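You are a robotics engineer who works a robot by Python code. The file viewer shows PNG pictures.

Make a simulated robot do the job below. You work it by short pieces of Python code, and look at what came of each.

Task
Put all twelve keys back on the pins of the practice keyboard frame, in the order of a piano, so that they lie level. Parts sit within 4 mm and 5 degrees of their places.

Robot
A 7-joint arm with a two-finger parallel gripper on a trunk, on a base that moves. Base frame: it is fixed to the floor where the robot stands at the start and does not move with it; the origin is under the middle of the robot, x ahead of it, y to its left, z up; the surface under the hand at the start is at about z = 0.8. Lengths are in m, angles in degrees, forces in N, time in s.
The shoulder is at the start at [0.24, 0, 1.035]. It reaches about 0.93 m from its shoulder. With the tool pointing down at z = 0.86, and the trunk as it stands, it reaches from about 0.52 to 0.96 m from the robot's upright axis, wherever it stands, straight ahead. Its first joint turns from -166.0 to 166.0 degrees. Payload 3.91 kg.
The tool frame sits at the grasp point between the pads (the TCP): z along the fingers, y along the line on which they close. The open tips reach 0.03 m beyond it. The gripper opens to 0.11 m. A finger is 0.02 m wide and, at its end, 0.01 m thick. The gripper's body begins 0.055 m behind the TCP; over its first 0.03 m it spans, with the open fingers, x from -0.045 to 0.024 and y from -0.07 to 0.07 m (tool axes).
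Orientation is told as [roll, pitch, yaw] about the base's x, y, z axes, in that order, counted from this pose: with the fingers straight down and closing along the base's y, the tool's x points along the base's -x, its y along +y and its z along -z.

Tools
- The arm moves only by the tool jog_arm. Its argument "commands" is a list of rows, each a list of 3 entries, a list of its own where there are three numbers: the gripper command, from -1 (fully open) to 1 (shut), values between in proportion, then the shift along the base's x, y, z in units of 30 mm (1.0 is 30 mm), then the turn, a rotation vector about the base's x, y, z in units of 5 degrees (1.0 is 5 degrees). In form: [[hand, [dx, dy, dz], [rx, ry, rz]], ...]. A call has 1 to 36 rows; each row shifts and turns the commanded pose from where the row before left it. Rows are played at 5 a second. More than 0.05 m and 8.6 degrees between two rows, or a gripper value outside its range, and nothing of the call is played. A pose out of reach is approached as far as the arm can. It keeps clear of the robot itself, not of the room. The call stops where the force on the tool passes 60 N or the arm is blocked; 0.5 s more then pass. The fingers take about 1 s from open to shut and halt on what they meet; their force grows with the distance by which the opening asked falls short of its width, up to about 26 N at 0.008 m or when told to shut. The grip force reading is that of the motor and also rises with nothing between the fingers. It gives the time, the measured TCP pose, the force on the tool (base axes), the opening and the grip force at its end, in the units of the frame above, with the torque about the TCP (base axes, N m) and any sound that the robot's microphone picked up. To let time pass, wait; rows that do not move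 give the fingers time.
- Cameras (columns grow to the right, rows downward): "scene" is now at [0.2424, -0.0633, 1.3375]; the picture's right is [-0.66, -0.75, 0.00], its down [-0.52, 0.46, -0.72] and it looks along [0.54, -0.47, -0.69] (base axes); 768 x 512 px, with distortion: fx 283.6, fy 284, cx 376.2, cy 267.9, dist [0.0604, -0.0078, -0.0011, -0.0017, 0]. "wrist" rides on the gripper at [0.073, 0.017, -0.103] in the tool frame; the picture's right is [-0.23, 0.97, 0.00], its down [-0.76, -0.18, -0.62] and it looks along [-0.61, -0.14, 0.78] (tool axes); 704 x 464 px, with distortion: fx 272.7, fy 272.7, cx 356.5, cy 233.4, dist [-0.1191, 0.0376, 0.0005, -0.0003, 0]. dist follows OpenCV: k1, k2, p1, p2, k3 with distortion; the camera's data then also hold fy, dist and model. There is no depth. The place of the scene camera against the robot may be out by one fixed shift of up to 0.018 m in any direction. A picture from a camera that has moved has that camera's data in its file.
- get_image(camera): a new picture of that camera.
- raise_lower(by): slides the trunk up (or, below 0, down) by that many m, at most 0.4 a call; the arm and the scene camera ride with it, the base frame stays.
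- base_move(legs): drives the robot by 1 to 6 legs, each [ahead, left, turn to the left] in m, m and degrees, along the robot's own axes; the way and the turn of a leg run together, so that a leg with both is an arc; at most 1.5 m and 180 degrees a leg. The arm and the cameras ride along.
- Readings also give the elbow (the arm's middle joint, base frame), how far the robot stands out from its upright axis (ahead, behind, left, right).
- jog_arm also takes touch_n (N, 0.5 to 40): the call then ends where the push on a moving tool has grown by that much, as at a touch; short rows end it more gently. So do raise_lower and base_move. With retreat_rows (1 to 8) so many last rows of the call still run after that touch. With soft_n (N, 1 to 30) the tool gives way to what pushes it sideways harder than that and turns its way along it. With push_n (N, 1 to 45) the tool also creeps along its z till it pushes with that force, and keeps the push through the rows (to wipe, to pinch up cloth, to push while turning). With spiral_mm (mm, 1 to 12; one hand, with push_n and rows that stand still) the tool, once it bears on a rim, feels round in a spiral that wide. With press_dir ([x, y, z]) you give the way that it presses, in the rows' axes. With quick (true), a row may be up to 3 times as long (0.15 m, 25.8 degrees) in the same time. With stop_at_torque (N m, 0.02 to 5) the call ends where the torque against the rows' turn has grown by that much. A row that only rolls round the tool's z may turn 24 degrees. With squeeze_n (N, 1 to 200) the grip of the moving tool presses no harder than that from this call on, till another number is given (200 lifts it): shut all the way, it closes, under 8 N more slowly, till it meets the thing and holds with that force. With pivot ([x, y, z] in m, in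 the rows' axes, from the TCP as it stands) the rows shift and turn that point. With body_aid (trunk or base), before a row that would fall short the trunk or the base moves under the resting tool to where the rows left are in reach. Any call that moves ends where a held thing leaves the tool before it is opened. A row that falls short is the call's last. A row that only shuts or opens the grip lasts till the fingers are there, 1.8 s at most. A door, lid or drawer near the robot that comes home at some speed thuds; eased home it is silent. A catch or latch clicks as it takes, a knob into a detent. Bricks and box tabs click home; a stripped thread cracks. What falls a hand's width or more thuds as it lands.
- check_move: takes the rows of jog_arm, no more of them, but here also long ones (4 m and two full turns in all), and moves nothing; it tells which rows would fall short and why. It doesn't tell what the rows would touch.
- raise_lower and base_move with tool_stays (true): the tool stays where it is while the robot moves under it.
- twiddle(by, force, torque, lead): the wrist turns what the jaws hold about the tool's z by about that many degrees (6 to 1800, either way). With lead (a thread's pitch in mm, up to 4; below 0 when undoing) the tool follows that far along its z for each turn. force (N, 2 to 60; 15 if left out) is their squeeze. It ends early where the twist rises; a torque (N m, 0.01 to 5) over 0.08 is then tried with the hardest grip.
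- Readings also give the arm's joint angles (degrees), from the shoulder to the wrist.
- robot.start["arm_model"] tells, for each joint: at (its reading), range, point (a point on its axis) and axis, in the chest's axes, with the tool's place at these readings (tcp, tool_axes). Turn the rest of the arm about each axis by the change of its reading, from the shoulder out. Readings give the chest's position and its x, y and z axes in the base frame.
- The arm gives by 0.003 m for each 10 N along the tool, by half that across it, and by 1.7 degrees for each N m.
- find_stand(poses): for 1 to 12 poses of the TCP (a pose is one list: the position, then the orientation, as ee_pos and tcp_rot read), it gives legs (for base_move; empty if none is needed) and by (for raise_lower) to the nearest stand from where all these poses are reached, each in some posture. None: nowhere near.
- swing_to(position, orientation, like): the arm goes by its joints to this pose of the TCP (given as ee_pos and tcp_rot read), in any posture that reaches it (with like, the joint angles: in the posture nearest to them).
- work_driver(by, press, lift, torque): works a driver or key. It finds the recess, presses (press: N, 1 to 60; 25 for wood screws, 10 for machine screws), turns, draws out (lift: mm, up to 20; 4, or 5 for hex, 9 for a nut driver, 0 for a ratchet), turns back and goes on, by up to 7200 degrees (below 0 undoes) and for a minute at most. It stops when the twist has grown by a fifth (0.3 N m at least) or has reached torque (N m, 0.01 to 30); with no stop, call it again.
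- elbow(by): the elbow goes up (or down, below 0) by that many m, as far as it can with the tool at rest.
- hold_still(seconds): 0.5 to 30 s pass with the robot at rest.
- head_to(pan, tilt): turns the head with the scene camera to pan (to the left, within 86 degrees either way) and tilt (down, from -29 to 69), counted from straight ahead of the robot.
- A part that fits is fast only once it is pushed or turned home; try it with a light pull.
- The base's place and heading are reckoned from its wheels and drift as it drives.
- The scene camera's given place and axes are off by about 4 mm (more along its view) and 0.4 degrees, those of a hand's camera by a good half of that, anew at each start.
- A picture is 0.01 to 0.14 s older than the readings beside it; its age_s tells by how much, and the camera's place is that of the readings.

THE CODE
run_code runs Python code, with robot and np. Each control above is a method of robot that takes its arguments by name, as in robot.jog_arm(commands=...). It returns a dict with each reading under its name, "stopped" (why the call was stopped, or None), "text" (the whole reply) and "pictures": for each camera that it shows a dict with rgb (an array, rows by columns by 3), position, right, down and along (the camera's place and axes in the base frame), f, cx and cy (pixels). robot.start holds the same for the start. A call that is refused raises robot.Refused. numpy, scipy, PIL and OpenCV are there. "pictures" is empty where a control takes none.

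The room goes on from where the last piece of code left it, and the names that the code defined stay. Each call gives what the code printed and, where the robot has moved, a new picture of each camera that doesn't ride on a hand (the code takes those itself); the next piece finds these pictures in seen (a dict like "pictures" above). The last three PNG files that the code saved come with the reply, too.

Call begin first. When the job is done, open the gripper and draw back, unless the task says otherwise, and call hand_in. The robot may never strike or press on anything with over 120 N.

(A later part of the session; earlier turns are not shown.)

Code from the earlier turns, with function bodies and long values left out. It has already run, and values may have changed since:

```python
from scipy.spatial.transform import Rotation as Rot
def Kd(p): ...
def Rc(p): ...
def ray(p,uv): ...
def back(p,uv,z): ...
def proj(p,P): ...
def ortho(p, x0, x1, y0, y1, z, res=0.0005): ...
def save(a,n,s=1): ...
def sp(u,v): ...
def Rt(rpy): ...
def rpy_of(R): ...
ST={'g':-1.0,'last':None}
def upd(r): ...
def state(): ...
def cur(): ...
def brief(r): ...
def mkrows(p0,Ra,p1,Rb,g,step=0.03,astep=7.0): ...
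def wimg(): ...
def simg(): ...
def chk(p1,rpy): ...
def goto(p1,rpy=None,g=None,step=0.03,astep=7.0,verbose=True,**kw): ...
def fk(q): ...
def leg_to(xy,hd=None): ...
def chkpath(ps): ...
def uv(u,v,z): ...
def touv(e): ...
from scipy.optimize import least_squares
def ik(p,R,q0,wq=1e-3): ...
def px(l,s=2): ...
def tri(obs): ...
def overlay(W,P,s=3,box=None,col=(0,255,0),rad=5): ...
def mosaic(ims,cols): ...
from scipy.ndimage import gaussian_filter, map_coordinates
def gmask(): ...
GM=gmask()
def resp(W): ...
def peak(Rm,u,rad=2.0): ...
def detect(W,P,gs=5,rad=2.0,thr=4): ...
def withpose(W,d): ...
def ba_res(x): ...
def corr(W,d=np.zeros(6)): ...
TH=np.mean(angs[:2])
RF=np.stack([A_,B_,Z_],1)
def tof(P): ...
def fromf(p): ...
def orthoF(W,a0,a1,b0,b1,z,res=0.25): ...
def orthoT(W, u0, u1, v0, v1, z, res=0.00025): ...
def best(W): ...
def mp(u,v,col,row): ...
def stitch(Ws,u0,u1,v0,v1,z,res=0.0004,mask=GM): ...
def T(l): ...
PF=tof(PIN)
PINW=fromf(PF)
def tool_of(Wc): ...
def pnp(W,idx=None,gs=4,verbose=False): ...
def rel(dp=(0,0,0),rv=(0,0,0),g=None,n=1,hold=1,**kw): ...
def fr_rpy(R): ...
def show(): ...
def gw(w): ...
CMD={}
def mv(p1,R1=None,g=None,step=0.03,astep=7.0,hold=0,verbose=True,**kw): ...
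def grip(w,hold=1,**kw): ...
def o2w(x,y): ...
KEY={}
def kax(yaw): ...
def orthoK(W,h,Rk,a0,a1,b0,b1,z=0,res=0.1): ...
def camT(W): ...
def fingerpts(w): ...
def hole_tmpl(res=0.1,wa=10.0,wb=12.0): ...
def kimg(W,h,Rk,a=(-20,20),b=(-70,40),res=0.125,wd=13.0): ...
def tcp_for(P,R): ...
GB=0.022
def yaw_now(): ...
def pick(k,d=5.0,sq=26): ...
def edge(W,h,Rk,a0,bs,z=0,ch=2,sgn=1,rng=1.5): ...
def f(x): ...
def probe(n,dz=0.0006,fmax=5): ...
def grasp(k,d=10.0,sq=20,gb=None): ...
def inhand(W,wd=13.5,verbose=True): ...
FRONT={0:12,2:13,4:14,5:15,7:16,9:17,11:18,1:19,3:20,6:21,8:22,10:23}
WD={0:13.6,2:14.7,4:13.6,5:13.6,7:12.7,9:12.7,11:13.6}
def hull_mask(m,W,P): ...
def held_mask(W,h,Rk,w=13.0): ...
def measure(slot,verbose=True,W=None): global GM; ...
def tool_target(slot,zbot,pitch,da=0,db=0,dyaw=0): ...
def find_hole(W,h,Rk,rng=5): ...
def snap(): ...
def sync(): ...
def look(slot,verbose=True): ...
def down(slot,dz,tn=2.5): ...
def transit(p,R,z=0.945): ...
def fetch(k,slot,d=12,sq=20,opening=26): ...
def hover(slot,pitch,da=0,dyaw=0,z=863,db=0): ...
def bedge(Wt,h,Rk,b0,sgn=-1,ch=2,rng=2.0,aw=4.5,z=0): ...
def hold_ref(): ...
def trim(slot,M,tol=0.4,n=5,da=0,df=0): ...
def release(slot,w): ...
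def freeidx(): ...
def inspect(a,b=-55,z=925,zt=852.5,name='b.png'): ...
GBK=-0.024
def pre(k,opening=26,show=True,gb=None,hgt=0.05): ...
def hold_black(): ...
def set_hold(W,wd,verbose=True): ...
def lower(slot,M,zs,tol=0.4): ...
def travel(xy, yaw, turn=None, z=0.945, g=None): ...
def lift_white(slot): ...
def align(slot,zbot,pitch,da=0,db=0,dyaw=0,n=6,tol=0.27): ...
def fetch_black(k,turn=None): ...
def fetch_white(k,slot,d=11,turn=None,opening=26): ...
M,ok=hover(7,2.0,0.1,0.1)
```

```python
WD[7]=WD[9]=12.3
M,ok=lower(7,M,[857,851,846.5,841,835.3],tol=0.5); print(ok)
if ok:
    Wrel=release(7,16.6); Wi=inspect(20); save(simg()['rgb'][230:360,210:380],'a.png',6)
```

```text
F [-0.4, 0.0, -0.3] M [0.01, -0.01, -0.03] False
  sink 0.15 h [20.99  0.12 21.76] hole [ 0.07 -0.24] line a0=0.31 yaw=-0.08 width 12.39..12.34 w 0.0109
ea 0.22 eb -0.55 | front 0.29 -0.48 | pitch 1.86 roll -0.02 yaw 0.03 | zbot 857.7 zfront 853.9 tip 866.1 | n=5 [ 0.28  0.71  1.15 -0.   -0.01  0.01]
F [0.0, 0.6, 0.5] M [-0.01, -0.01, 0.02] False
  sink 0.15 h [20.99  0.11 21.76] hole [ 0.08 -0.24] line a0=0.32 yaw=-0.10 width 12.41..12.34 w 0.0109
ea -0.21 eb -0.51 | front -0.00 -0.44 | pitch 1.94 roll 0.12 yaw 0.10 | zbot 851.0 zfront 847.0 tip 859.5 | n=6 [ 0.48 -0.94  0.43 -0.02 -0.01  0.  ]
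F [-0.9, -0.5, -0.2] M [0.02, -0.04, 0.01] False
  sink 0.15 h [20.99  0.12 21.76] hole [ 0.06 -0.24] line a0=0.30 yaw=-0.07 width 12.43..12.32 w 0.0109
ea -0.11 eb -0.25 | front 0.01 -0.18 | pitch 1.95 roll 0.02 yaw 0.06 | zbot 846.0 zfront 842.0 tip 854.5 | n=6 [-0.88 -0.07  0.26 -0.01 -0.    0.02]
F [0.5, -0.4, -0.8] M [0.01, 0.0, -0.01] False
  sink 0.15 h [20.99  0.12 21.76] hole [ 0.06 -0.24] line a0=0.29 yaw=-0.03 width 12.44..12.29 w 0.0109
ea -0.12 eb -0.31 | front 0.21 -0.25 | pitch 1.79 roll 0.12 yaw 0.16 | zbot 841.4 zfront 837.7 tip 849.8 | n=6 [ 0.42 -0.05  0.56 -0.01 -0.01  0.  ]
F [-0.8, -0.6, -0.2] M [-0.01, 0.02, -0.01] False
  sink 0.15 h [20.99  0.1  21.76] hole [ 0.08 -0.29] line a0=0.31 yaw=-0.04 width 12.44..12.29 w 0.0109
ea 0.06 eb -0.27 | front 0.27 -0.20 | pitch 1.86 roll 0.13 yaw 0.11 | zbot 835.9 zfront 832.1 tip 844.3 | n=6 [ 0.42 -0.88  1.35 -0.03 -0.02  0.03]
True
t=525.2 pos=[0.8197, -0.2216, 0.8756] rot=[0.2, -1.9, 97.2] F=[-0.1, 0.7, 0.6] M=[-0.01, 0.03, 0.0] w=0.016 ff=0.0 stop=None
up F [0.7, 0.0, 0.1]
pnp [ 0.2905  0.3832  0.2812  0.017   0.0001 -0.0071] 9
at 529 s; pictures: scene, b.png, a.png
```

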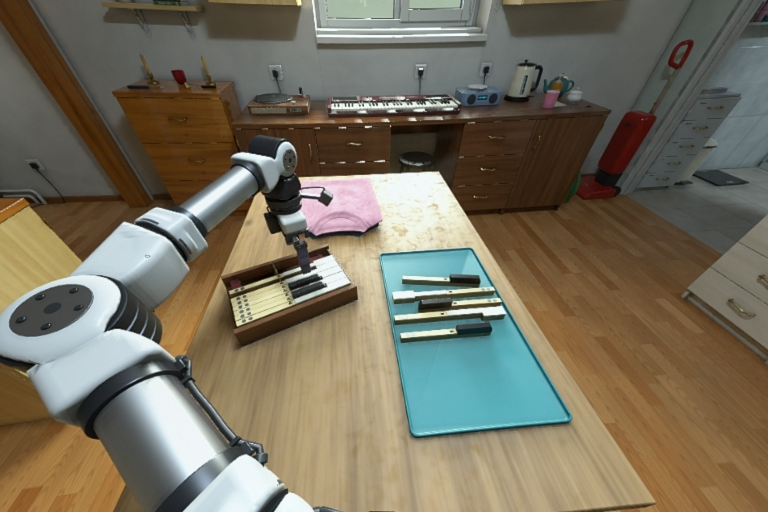

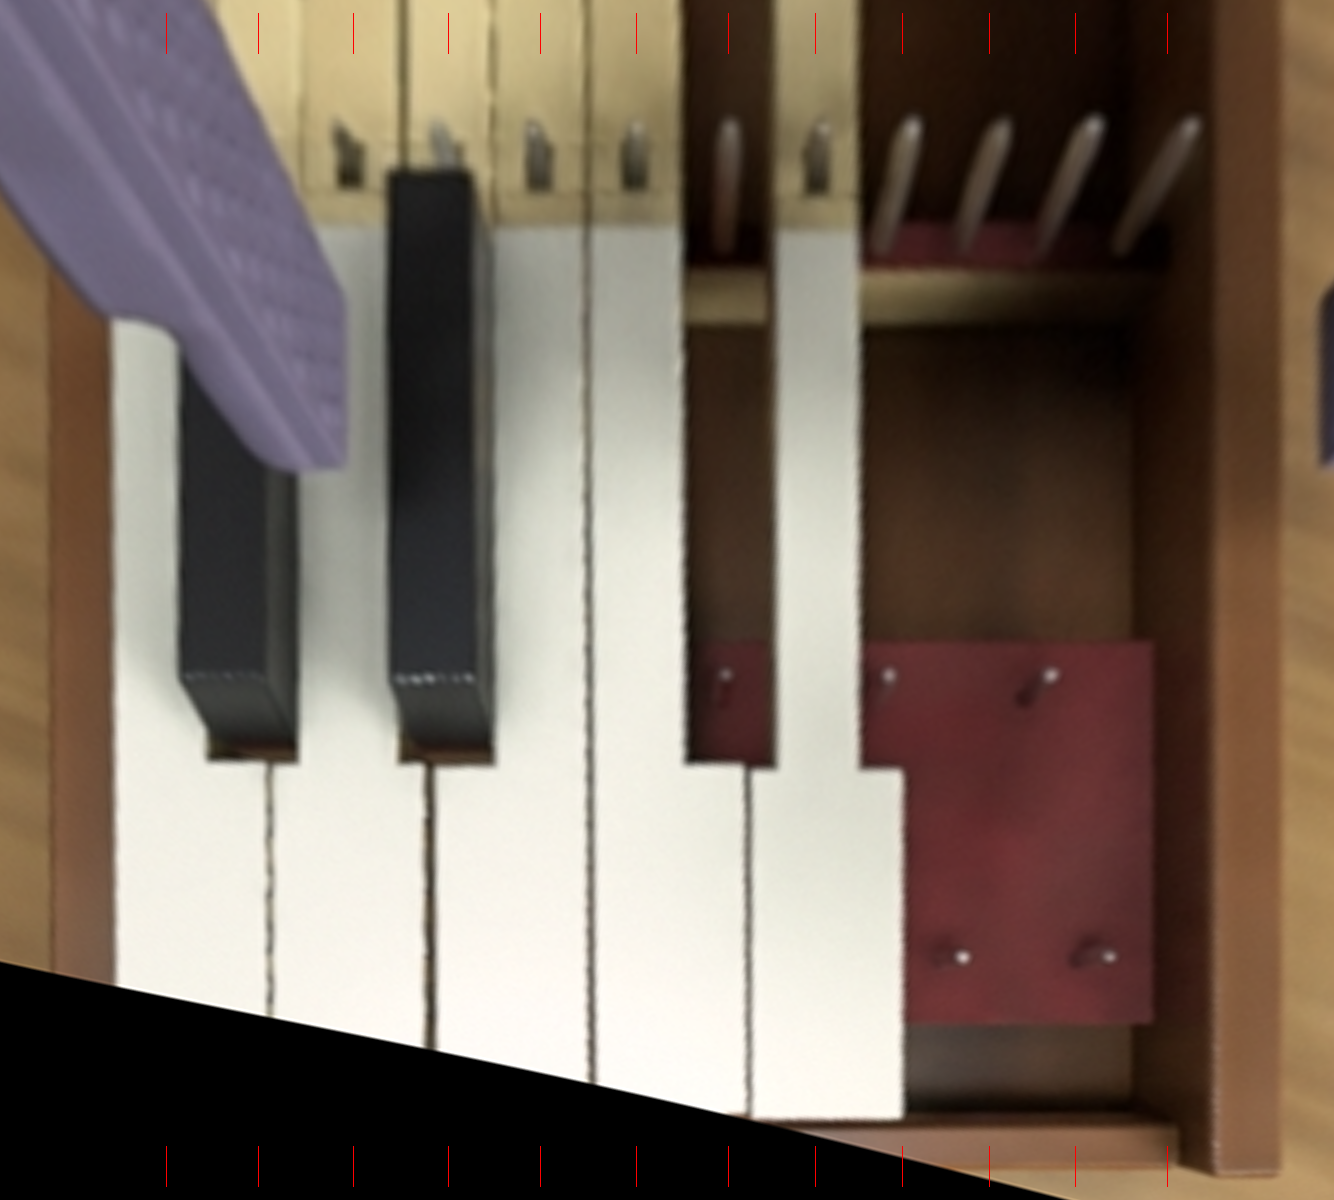

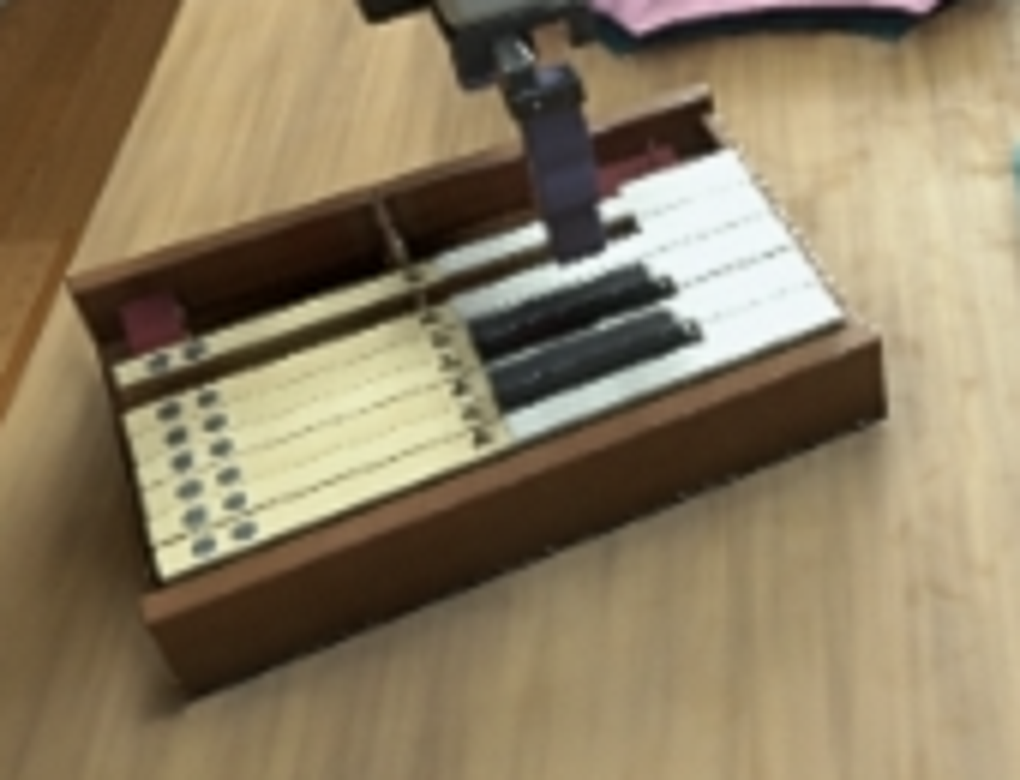

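```python
fetch_white(7,9,turn=+1,opening=23)
p,R=tool_target(9,869,2.0); travel(p,90+TH,turn=-1)
M,ok=hover(9,2.0,0.15,0.15)
im=overlay(M['Wp'],PINW[M['idx']],s=2,box=(0,0,704,330),rad=6); save(im,'a.png')
```

```text
q [-18.6, 110.0, 94.0, 87.4, 69.5, 87.3, -157.8]
hole [0.53 0.67] 0.972 q [ -18.4  105.1   99.4   90.2   74.4   81.  -159.4]
off [ 0.91  1.58 -0.73] [-0.11 -0.37  0.52]
t=541.8 pos=[0.6426, -0.6413, 0.841] rot=[0.1, -0.1, -106.0] F=[-0.1, 0.7, 0.3] M=[-0.03, -0.01, 0.03] w=0.0113 ff=17.0 stop=None
depth 11.2 [   0.1198   -0.0176 -106.1078]
  ivory edge at -10.15
  sink -0.15 h [21.93  0.8  20.65] hole [-0.02  0.19] line a0=-0.46 yaw=0.03 width 14.15..14.07 w 0.0113
  sink -0.15 h [21.93  0.84 20.65] hole [-0.    0.15] line a0=-0.55 yaw=0.02 width 14.06..13.93 w 0.0113
q [-58.2, 98.9, 84.1, 72.9, 83.4, 98.1, 50.4]
  sink 0.15 h [21.93  0.07 20.95] hole [ 0.35 -0.19] line a0=0.65 yaw=-0.12 width 12.47..12.38 w 0.0113
ea 1.75 eb -0.72 | front 1.12 -0.64 | pitch 1.94 roll -0.03 yaw -0.30 | zbot 868.4 zfront 864.4 tip 876.1 | n=0 
  sink 0.15 h [21.93  0.08 20.95] hole [ 0.35 -0.18] line a0=0.62 yaw=-0.06 width 12.47..12.38 w 0.0113
ea -1.26 eb -1.38 | front -1.93 -1.30 | pitch 1.96 roll -0.07 yaw -0.33 | zbot 863.8 zfront 859.7 tip 871.4 | n=0 
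  sink 0.15 h [21.93  0.07 20.95] hole [ 0.36 -0.18] line a0=0.64 yaw=-0.08 width 12.44..12.38 w 0.0113
ea -0.34 eb 0.65 | front 0.10 0.71 | pitch 1.90 roll -0.03 yaw 0.22 | zbot 863.6 zfront 859.7 tip 871.2 | n=0 
  sink 0.15 h [21.93  0.07 20.95] hole [ 0.35 -0.19] line a0=0.66 yaw=-0.10 width 12.45..12.36 w 0.0113
ea 1.05 eb 1.03 | front 1.32 1.10 | pitch 2.00 roll -0.07 yaw 0.13 | zbot 863.5 zfront 859.4 tip 871.1 | n=0 
  sink 0.15 h [21.93  0.08 20.95] hole [ 0.35 -0.19] line a0=0.62 yaw=-0.05 width 12.50..12.37 w 0.0113
ea -0.38 eb -0.99 | front 0.20 -0.93 | pitch 1.93 roll -0.00 yaw 0.28 | zbot 863.3 zfront 859.4 tip 871.0 | n=0 
  sink 0.15 h [21.93  0.07 20.95] hole [ 0.36 -0.19] line a0=0.65 yaw=-0.10 width 12.43..12.34 w 0.0113
ea 0.56 eb 1.36 | front 1.00 1.42 | pitch 1.87 roll -0.10 yaw 0.21 | zbot 862.7 zfront 858.8 tip 870.3 | n=0 
  sink 0.15 h [21.93  0.06 20.95] hole [ 0.36 -0.19] line a0=0.67 yaw=-0.16 width 12.45..12.38 w 0.0113
ea -0.49 eb -1.15 | front -0.28 -1.08 | pitch 2.00 roll -0.10 yaw 0.10 | zbot 863.3 zfront 859.2 tip 871.0 | n=0 
aligned False
at 560 s; pictures: scene, pre.png, a.png
```

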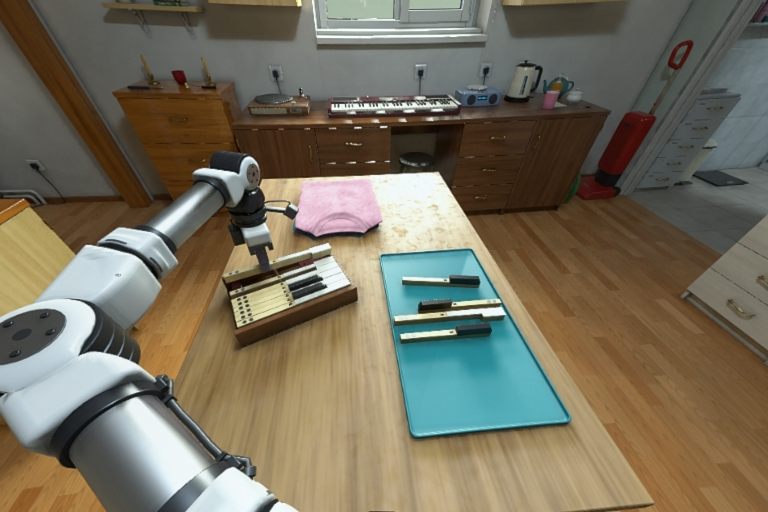

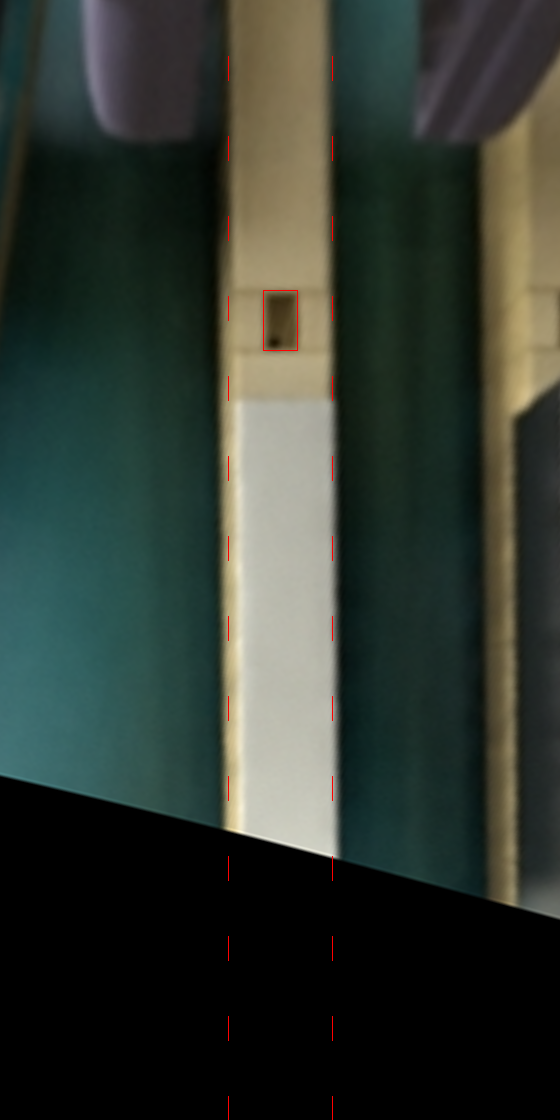

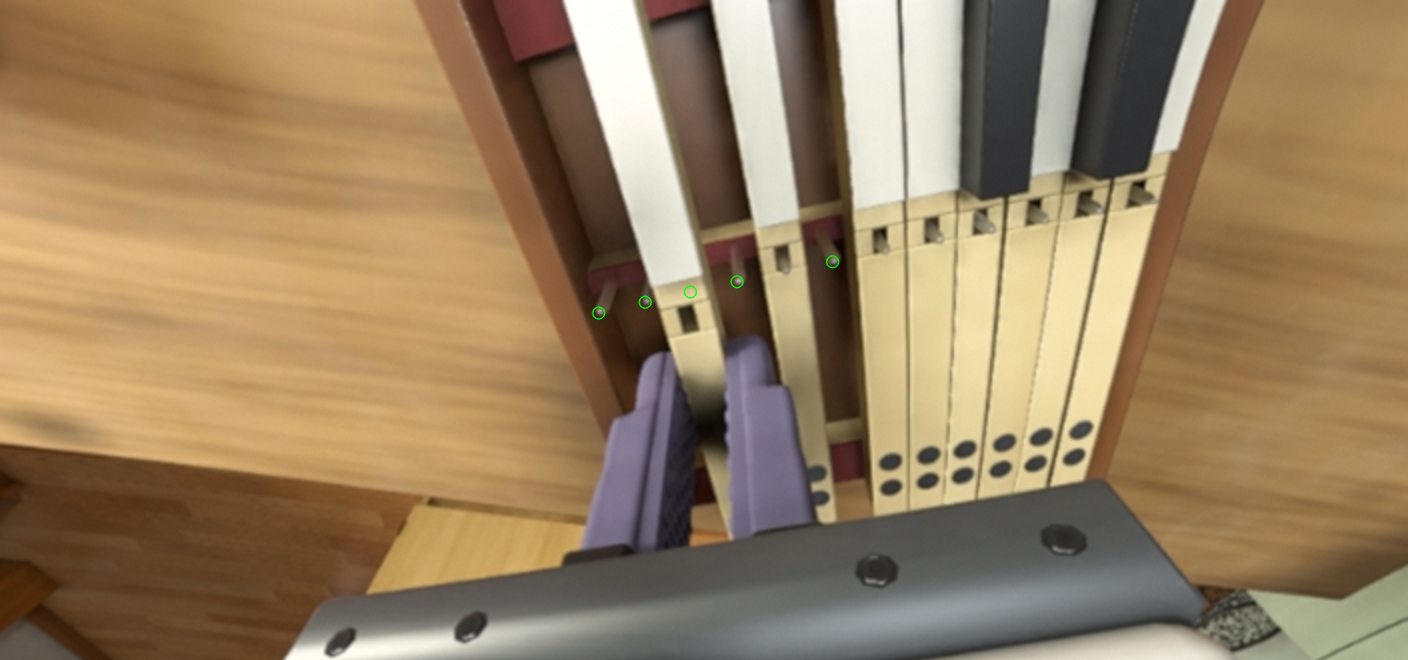

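```python
def detect(W,P,gs=5,rad=2.0,thr=4):
    Rm=resp(W); u=proj(W,P); ok=[]
    for k,a in enumerate(u):
        ok.append(6<a[0]<697 and 6<a[1]<457 and not GM[int(a[1]),int(a[0])])
    ok=np.array(ok); 
    if ok.sum()<2: return {}
    g=np.arange(-gs,gs+.01,0.5); best_=max(((np.clip(map_coordinates(Rm,[u[ok,1]+dy,u[ok,0]+dx],order=1),-5,20).sum(),dx,dy) for dx in g for dy in g))
    out={}
    for k in np.where(ok)[0]:
        a,v,e=peak(Rm,u[k]+best_[1:],rad)
        if not e and v>thr: out[k]=a
    return out
def pnp(W,idx=None,gs=3,verbose=False):
    Wc=best(W); idx=list(range(24)) if idx is None else list(idx)
    d=np.zeros(6)
    for it in range(2):
        o=detect(withpose(Wc,d),PINW[idx],gs=gs if it==0 else 0.5,rad=2.0 if it==0 else 1.2); ks=list(o)
        if len(ks)<2: return Wc,None,0
        Pk=PINW[idx][ks]; uk=np.array([o[k] for k in ks])
        f=lambda d: np.r_[((proj(withpose(Wc,d),Pk)-uk)/0.2).ravel(),(d-[0,0,0.35,0,0,0])/np.array([.6,.6,.5,.05,.05,.05])]
        s=least_squares(f,d,loss='soft_l1',f_scale=1.5); d=s.x
    return withpose(Wc,d),d,len(ks)
M,ok=align(9,863,2.0,0.15,0,0.15); print(ok)
im=overlay(M['Wp'],PINW[M['idx']],s=5,box=(260,90,460,200),rad=10); save(im,'a.png')
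```

```text
sink 0.15 h [21.93  0.08 20.95] hole [ 0.36 -0.19] line a0=0.64 yaw=-0.11 width 12.48..12.36 w 0.0113
ea 0.01 eb -0.93 | front 0.32 -0.87 | pitch 2.00 roll -0.12 yaw 0.15 | zbot 863.4 zfront 859.3 tip 871.1 | n=3 [ 0.46  0.26  0.05  0.   -0.01  0.02]
  sink 0.15 h [21.93  0.08 20.95] hole [ 0.36 -0.19] line a0=0.63 yaw=-0.08 width 12.49..12.35 w 0.0113
ea 0.05 eb -0.90 | front 0.41 -0.83 | pitch 2.00 roll -0.12 yaw 0.17 | zbot 863.3 zfront 859.2 tip 871.0 | n=3 [ 0.48  0.24 -0.02  0.   -0.01  0.02]
  sink 0.15 h [21.93  0.07 20.95] hole [ 0.36 -0.19] line a0=0.66 yaw=-0.13 width 12.44..12.34 w 0.0113
ea 0.07 eb -0.92 | front 0.36 -0.85 | pitch 2.00 roll -0.12 yaw 0.14 | zbot 863.4 zfront 859.3 tip 871.1 | n=3 [ 0.49  0.22  0.03  0.   -0.01  0.02]
  sink 0.15 h [21.93  0.07 20.95] hole [ 0.35 -0.18] line a0=0.66 yaw=-0.15 width 12.43..12.36 w 0.0113
ea -0.34 eb 0.27 | front -0.07 0.33 | pitch 1.90 roll -0.03 yaw 0.13 | zbot 863.5 zfront 859.5 tip 871.1 | n=3 [-0.15 -0.11 -0.77 -0.01 -0.    0.01]
  sink 0.15 h [21.93  0.08 20.95] hole [ 0.35 -0.19] line a0=0.65 yaw=-0.13 width 12.46..12.36 w 0.0113
ea -0.28 eb 0.42 | front 0.06 0.48 | pitch 1.91 roll -0.03 yaw 0.16 | zbot 863.3 zfront 859.3 tip 870.9 | n=3 [-0.09 -0.03 -0.98 -0.01 -0.01  0.03]
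  sink 0.15 h [21.93  0.07 20.95] hole [ 0.35 -0.19] line a0=0.67 yaw=-0.17 width 12.45..12.36 w 0.0113
ea 0.68 eb 0.05 | front 1.17 0.11 | pitch 1.92 roll -0.06 yaw 0.24 | zbot 862.9 zfront 858.9 tip 870.5 | n=3 [-0.17  0.33  0.78  0.01  0.    0.  ]
  sink 0.15 h [21.93  0.06 20.95] hole [ 0.35 -0.19] line a0=0.68 yaw=-0.18 width 12.43..12.35 w 0.0113
ea 0.63 eb 0.11 | front 1.13 0.17 | pitch 1.92 roll -0.06 yaw 0.24 | zbot 862.7 zfront 858.8 tip 870.4 | n=3 [-0.22  0.38  0.65  0.01  0.    0.01]
False
at 564 s; pictures: scene, a.png
```

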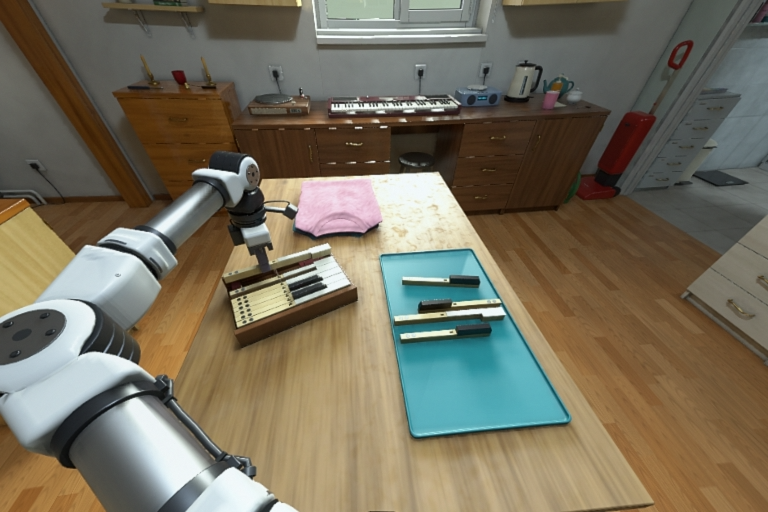

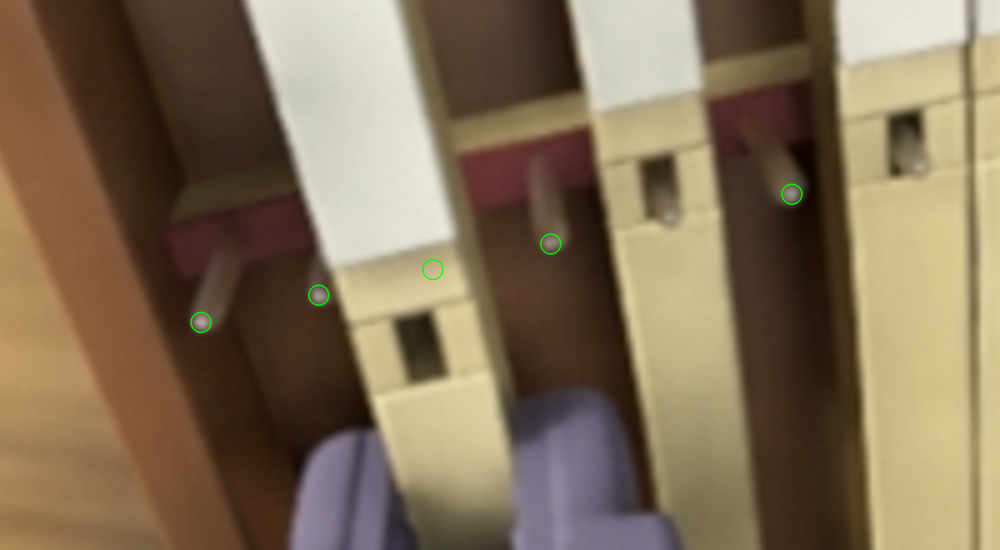

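```python
def nudge(M,c,cr,up=2.5):
    Rz=Rot.from_rotvec(RF@np.array(cr,float),degrees=True).as_matrix(); H=fromf(M['H']-[0,0,18])
    p1=H+Rz@(CMD['p']-H)+RF@np.array(c,float)/1000; dp=p1-CMD['p']; g=ST['g']; z3=[0.,0.,0.]
    rows=[[g,list(map(float,(dp+[0,0,up/1000])/0.03)),list(map(float,RF@np.array(cr,float)/5))],[g,z3,z3],[g,[0,0,-up/60],z3],[g,[0,0,-up/60],z3],[g,z3,z3],[g,z3,z3]]
    r=upd(robot.jog_arm(commands=rows)); CMD['p']=p1; CMD['R']=Rz@CMD['R']; print('nudge',np.round(c,2),np.round(cr,2),'F',r['contact_force'],r['stopped'])
def align(slot,zbot,pitch,da=0,db=0,dyaw=0,n=5,tol=0.3):
    L=-PF[FRONT[slot],1]; tf=da+np.radians(dyaw)*L
    for i in range(n+1):
        M=look(slot); e=np.array([M['ea']-da,M['eb']-db,M['zb']-zbot]); er=M['rv']-[pitch,0,dyaw]
        ok=abs(e[0])<tol and abs(e[1])<0.8 and abs(M['ef']-tf)<0.5 and abs(er[1])<0.45 and abs(e[2])<1.3 and abs(er[0])<0.5
        if ok or i==n: return M,ok
        cr=np.zeros(3)
        for j,db_ in enumerate((0.45,0.4,np.degrees(0.45/L))):
            if abs(er[j])>db_: cr[j]=-np.sign(er[j])*max(0.06,abs(er[j])-0.25)
        nudge(M,-e*0.85,cr)
def trim(slot,M,tol=0.5,n=4,da=0,df=0):
    L=-PF[FRONT[slot],1]
    for i in range(n):
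        ea=M['ea']-da; ef=M['ef']-df
        if abs(ea)<tol*0.85 and abs(ef)<tol: return M,True
        ey=np.degrees((ef-ea)/L); cy=0
        if abs(ef-ea)>0.4: cy=-np.sign(ey)*max(0.08,abs(ey)-0.25)
        nudge(M,[-ea*0.8,-M['eb']*0.3,0],[0,0,cy],up=2.0); M=look(slot)
    return M,abs(M['ea']-da)<tol*1.2 and abs(M['ef']-df)<tol*1.5
nudge(M,[0,0,0],[0,0,0])
M,ok=align(9,863,2.0,0.15,0,0.12); print(ok)
```

```text
nudge [0 0 0] [0 0 0] F [-0.6, 0.7, 0.0] None
  sink 0.15 h [21.93  0.06 20.95] hole [ 0.35 -0.19] line a0=0.68 yaw=-0.18 width 12.44..12.35 w 0.0113
ea 0.40 eb 0.20 | front 0.88 0.27 | pitch 1.90 roll -0.05 yaw 0.23 | zbot 863.0 zfront 859.1 tip 870.7 | n=3 [-0.17  0.41  0.64  0.01  0.   -0.  ]
True
at 565 s; pictures: scene
```

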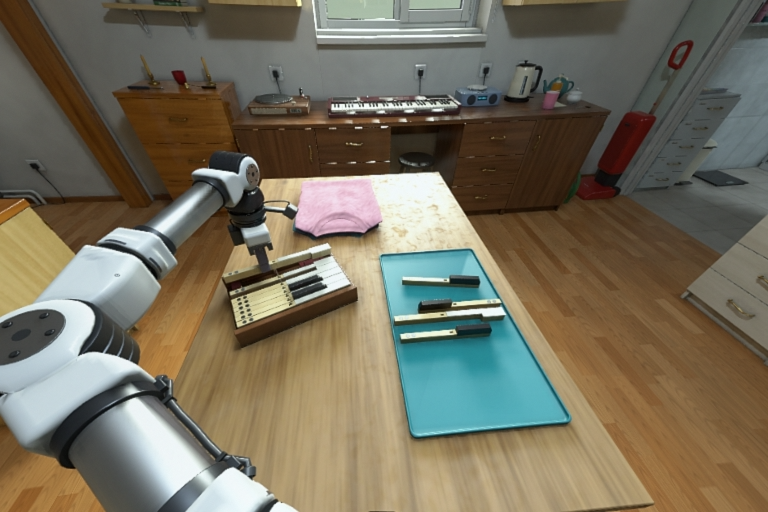

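```python
M=down(9,7.5)
M,ok=lower(9,M,[851,846.5,841,835.3],tol=0.5); print(ok)
if ok:
    Wrel=release(9,16.6); Wi=inspect(45); save(simg()['rgb'][230:360,210:380],'a.png',6)
```

```text
F [-0.2, -0.3, -0.4] M [-0.01, 0.0, 0.0] False
  sink 0.15 h [21.93  0.07 20.95] hole [ 0.35 -0.19] line a0=0.67 yaw=-0.16 width 12.41..12.35 w 0.0113
ea 0.57 eb 0.14 | front 1.04 0.20 | pitch 1.92 roll -0.01 yaw 0.23 | zbot 855.4 zfront 851.5 tip 863.1 | n=4 [ 0.22 -0.61 -0.21 -0.01 -0.    0.  ]
F [1.1, -0.3, -0.5] M [0.0, 0.0, -0.03] False
  sink 0.15 h [21.93  0.07 20.95] hole [ 0.36 -0.19] line a0=0.65 yaw=-0.11 width 12.45..12.33 w 0.0113
ea 0.62 eb 0.18 | front 1.04 0.24 | pitch 1.95 roll -0.09 yaw 0.20 | zbot 851.3 zfront 847.3 tip 858.9 | n=4 [-0.51  0.05 -0.74 -0.01  0.01  0.02]
nudge [-0.49 -0.05  0.  ] [ 0.    0.   -0.08] F [0.0, -0.5, 0.7] None
  sink 0.15 h [21.93  0.06 20.95] hole [ 0.36 -0.19] line a0=0.66 yaw=-0.13 width 12.43..12.33 w 0.0113
ea 0.59 eb -0.03 | front 0.97 0.03 | pitch 1.94 roll -0.08 yaw 0.19 | zbot 851.2 zfront 847.2 tip 858.8 | n=4 [-0.52 -0.12 -0.44 -0.01  0.01  0.  ]
nudge [-0.47  0.01  0.  ] [0 0 0] F [-0.4, 0.3, -1.3] None
  sink 0.15 h [21.93  0.07 20.95] hole [ 0.36 -0.19] line a0=0.63 yaw=-0.07 width 12.47..12.30 w 0.0113
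ea -0.07 eb -0.08 | front 0.31 -0.01 | pitch 1.97 roll -0.13 yaw 0.18 | zbot 850.7 zfront 846.7 tip 858.4 | n=4 [-0.33 -0.73 -0.42 -0.01  0.    0.01]
   !! stopped in row 4: the force on the tool changed by as much as was asked; the commanded pose now lies on the row's line, as far along as the tool got
F [-0.2, -0.5, -1.1] M [0.03, 0.01, 0.03] True
  sink 0.15 h [21.93  0.06 20.95] hole [ 0.37 -0.19] line a0=0.65 yaw=-0.09 width 12.45..12.34 w 0.0113
ea -0.09 eb 0.20 | front 0.41 0.26 | pitch 1.96 roll -0.05 yaw 0.24 | zbot 849.5 zfront 845.5 tip 857.2 | n=4 [-0.51  0.16 -0.08 -0.    0.01  0.01]
STOPPED at 849.5092247569913
False
at 572 s; pictures: scene
```

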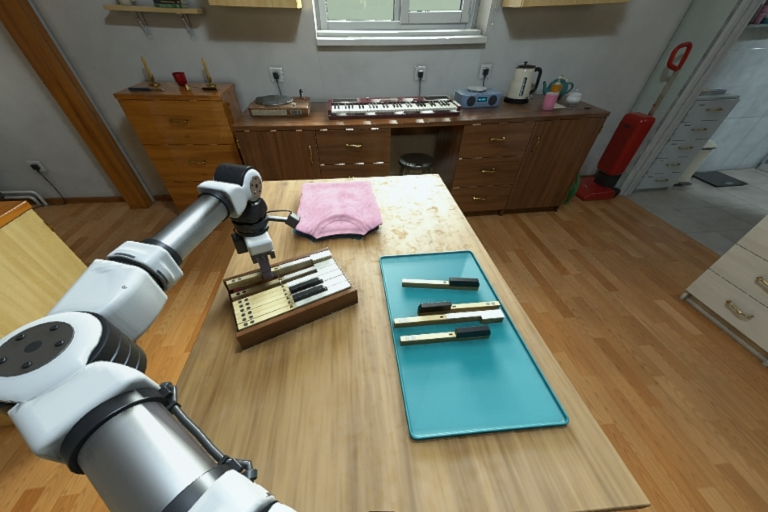

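```python
save(M['W']['rgb'][:330],'a.png',2); save(simg()['rgb'][230:360,210:380],'b.png',6)
r=robot.hold_still(seconds=1.5); print(brief(r))
```

```text
t=573.9 pos=[0.8471, -0.2176, 0.8899] rot=[-0.1, -1.9, 97.3] F=[0.2, 0.8, 0.0] M=[0.0, 0.0, -0.04] w=0.0113 ff=16.5 stop=None
at 574 s; pictures: scene, a.png, b.png
```

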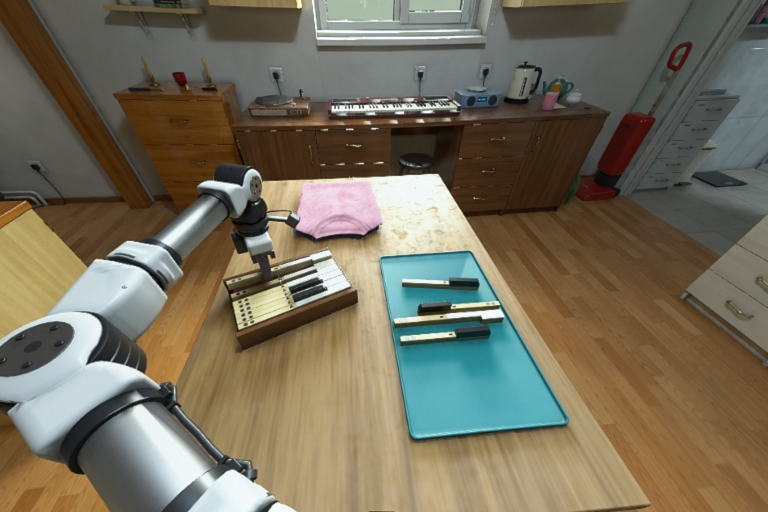

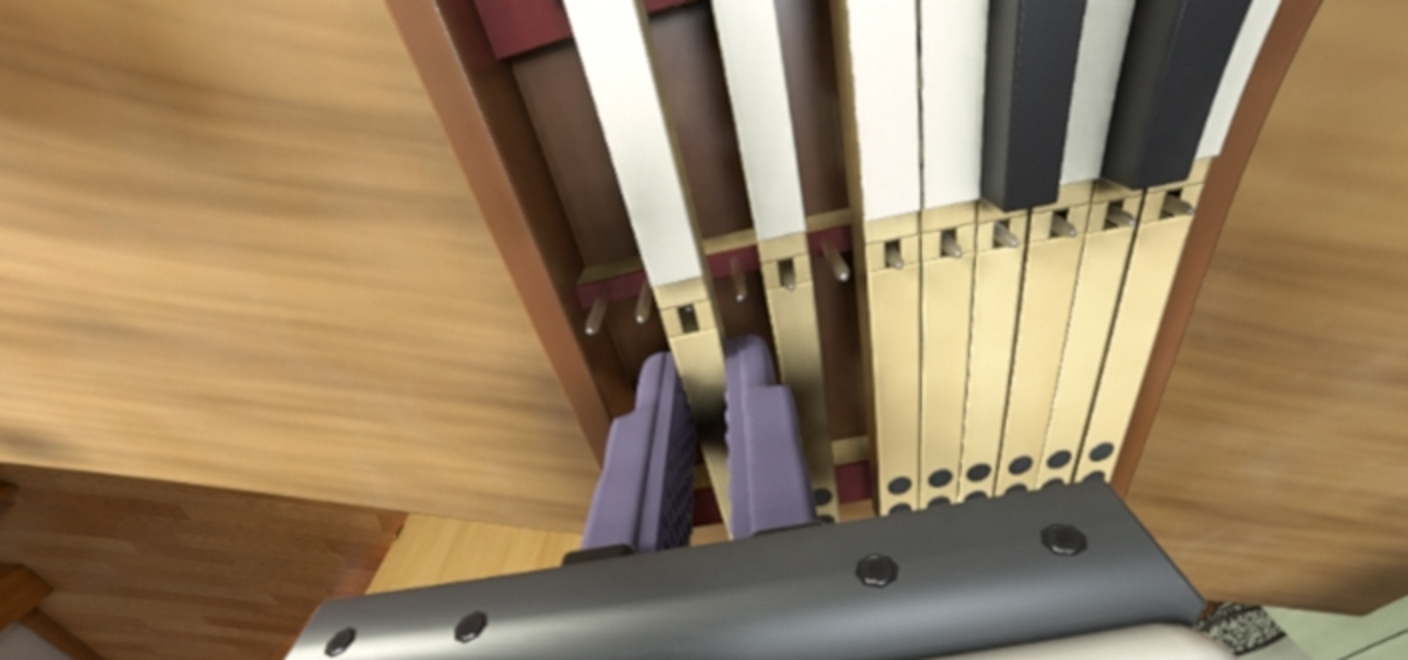

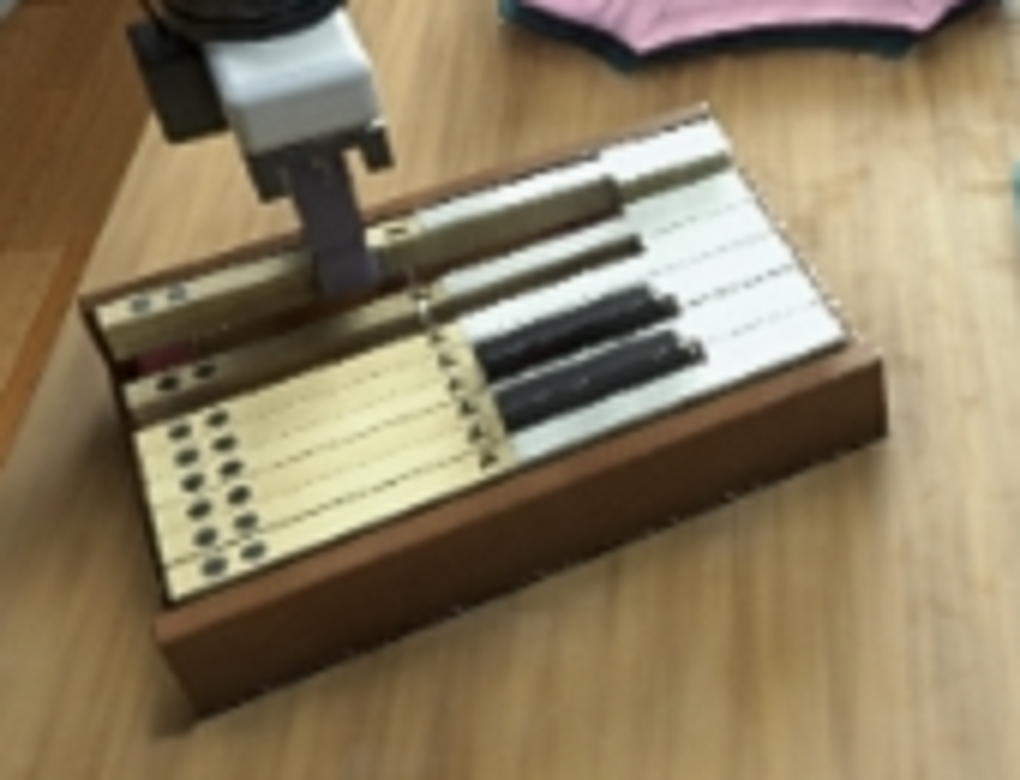

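```python
def down(slot,dz,tn=3.0):
    r=mv(CMD['p']-[0,0,dz/1000],step=0.0015,touch_n=tn,hold=2,verbose=False); print('F',r['contact_force'],'M',r['moment'],r['stopped'] is not None)
    M=look(slot); M['bad']=r['bad']; return M
M,ok=lower(9,M,[846.5,843.5,840,835.3],tol=0.6); print(ok)
if ok:
    Wrel=release(9,16.6); Wi=inspect(45); save(simg()['rgb'][230:360,210:380],'a.png',6)
```

```text
F [0.4, 0.9, -0.1] M [0.03, 0.01, 0.02] False
  sink 0.15 h [21.93  0.07 20.95] hole [ 0.36 -0.19] line a0=0.64 yaw=-0.09 width 12.45..12.30 w 0.0113
ea -0.05 eb 0.18 | front 0.49 0.24 | pitch 1.90 roll -0.03 yaw 0.26 | zbot 846.6 zfront 842.7 tip 854.2 | n=4 [ 0.01 -0.01 -0.1  -0.   -0.01  0.02]
F [0.2, 1.0, -0.9] M [0.03, -0.02, 0.0] False
  sink 0.15 h [21.93  0.06 20.95] hole [ 0.37 -0.21] line a0=0.66 yaw=-0.10 width 12.44..12.32 w 0.0113
ea 0.16 eb 0.28 | front 0.65 0.34 | pitch 1.87 roll -0.06 yaw 0.24 | zbot 843.5 zfront 839.6 tip 851.1 | n=4 [ 0.08  0.53  0.38  0.01 -0.    0.01]
F [-0.5, 0.3, 0.3] M [0.01, 0.02, 0.01] False
  sink 0.15 h [21.93  0.05 20.95] hole [ 0.38 -0.21] line a0=0.66 yaw=-0.10 width 12.44..12.32 w 0.0113
ea 0.10 eb 0.33 | front 0.47 0.40 | pitch 1.95 roll -0.03 yaw 0.18 | zbot 839.6 zfront 835.6 tip 847.3 | n=4 [-0.52 -0.8  -0.53 -0.01  0.01 -0.  ]
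F [0.1, -0.3, -1.3] M [0.02, -0.04, 0.0] False
  sink 0.15 h [21.93  0.07 20.95] hole [ 0.32 -0.17] line a0=0.70 yaw=-0.17 width 12.42..12.33 w 0.0113
ea -0.01 eb 0.31 | front 0.32 0.38 | pitch 1.99 roll 0.05 yaw 0.16 | zbot 836.0 zfront 832.0 tip 843.7 | n=4 [-0.03  0.17 -0.55 -0.   -0.    0.01]
True
t=579.9 pos=[0.846, -0.2178, 0.8759] rot=[-0.1, -1.9, 97.3] F=[-0.1, 0.3, 0.5] M=[-0.02, 0.04, 0.01] w=0.0165 ff=0.0 stop=None
up F [-0.2, 0.5, -0.3]
pnp [ 0.1457 -1.1444 -1.1005 -0.0218 -0.0032  0.0097] 8
at 584 s; pictures: scene, b.png, a.png
```

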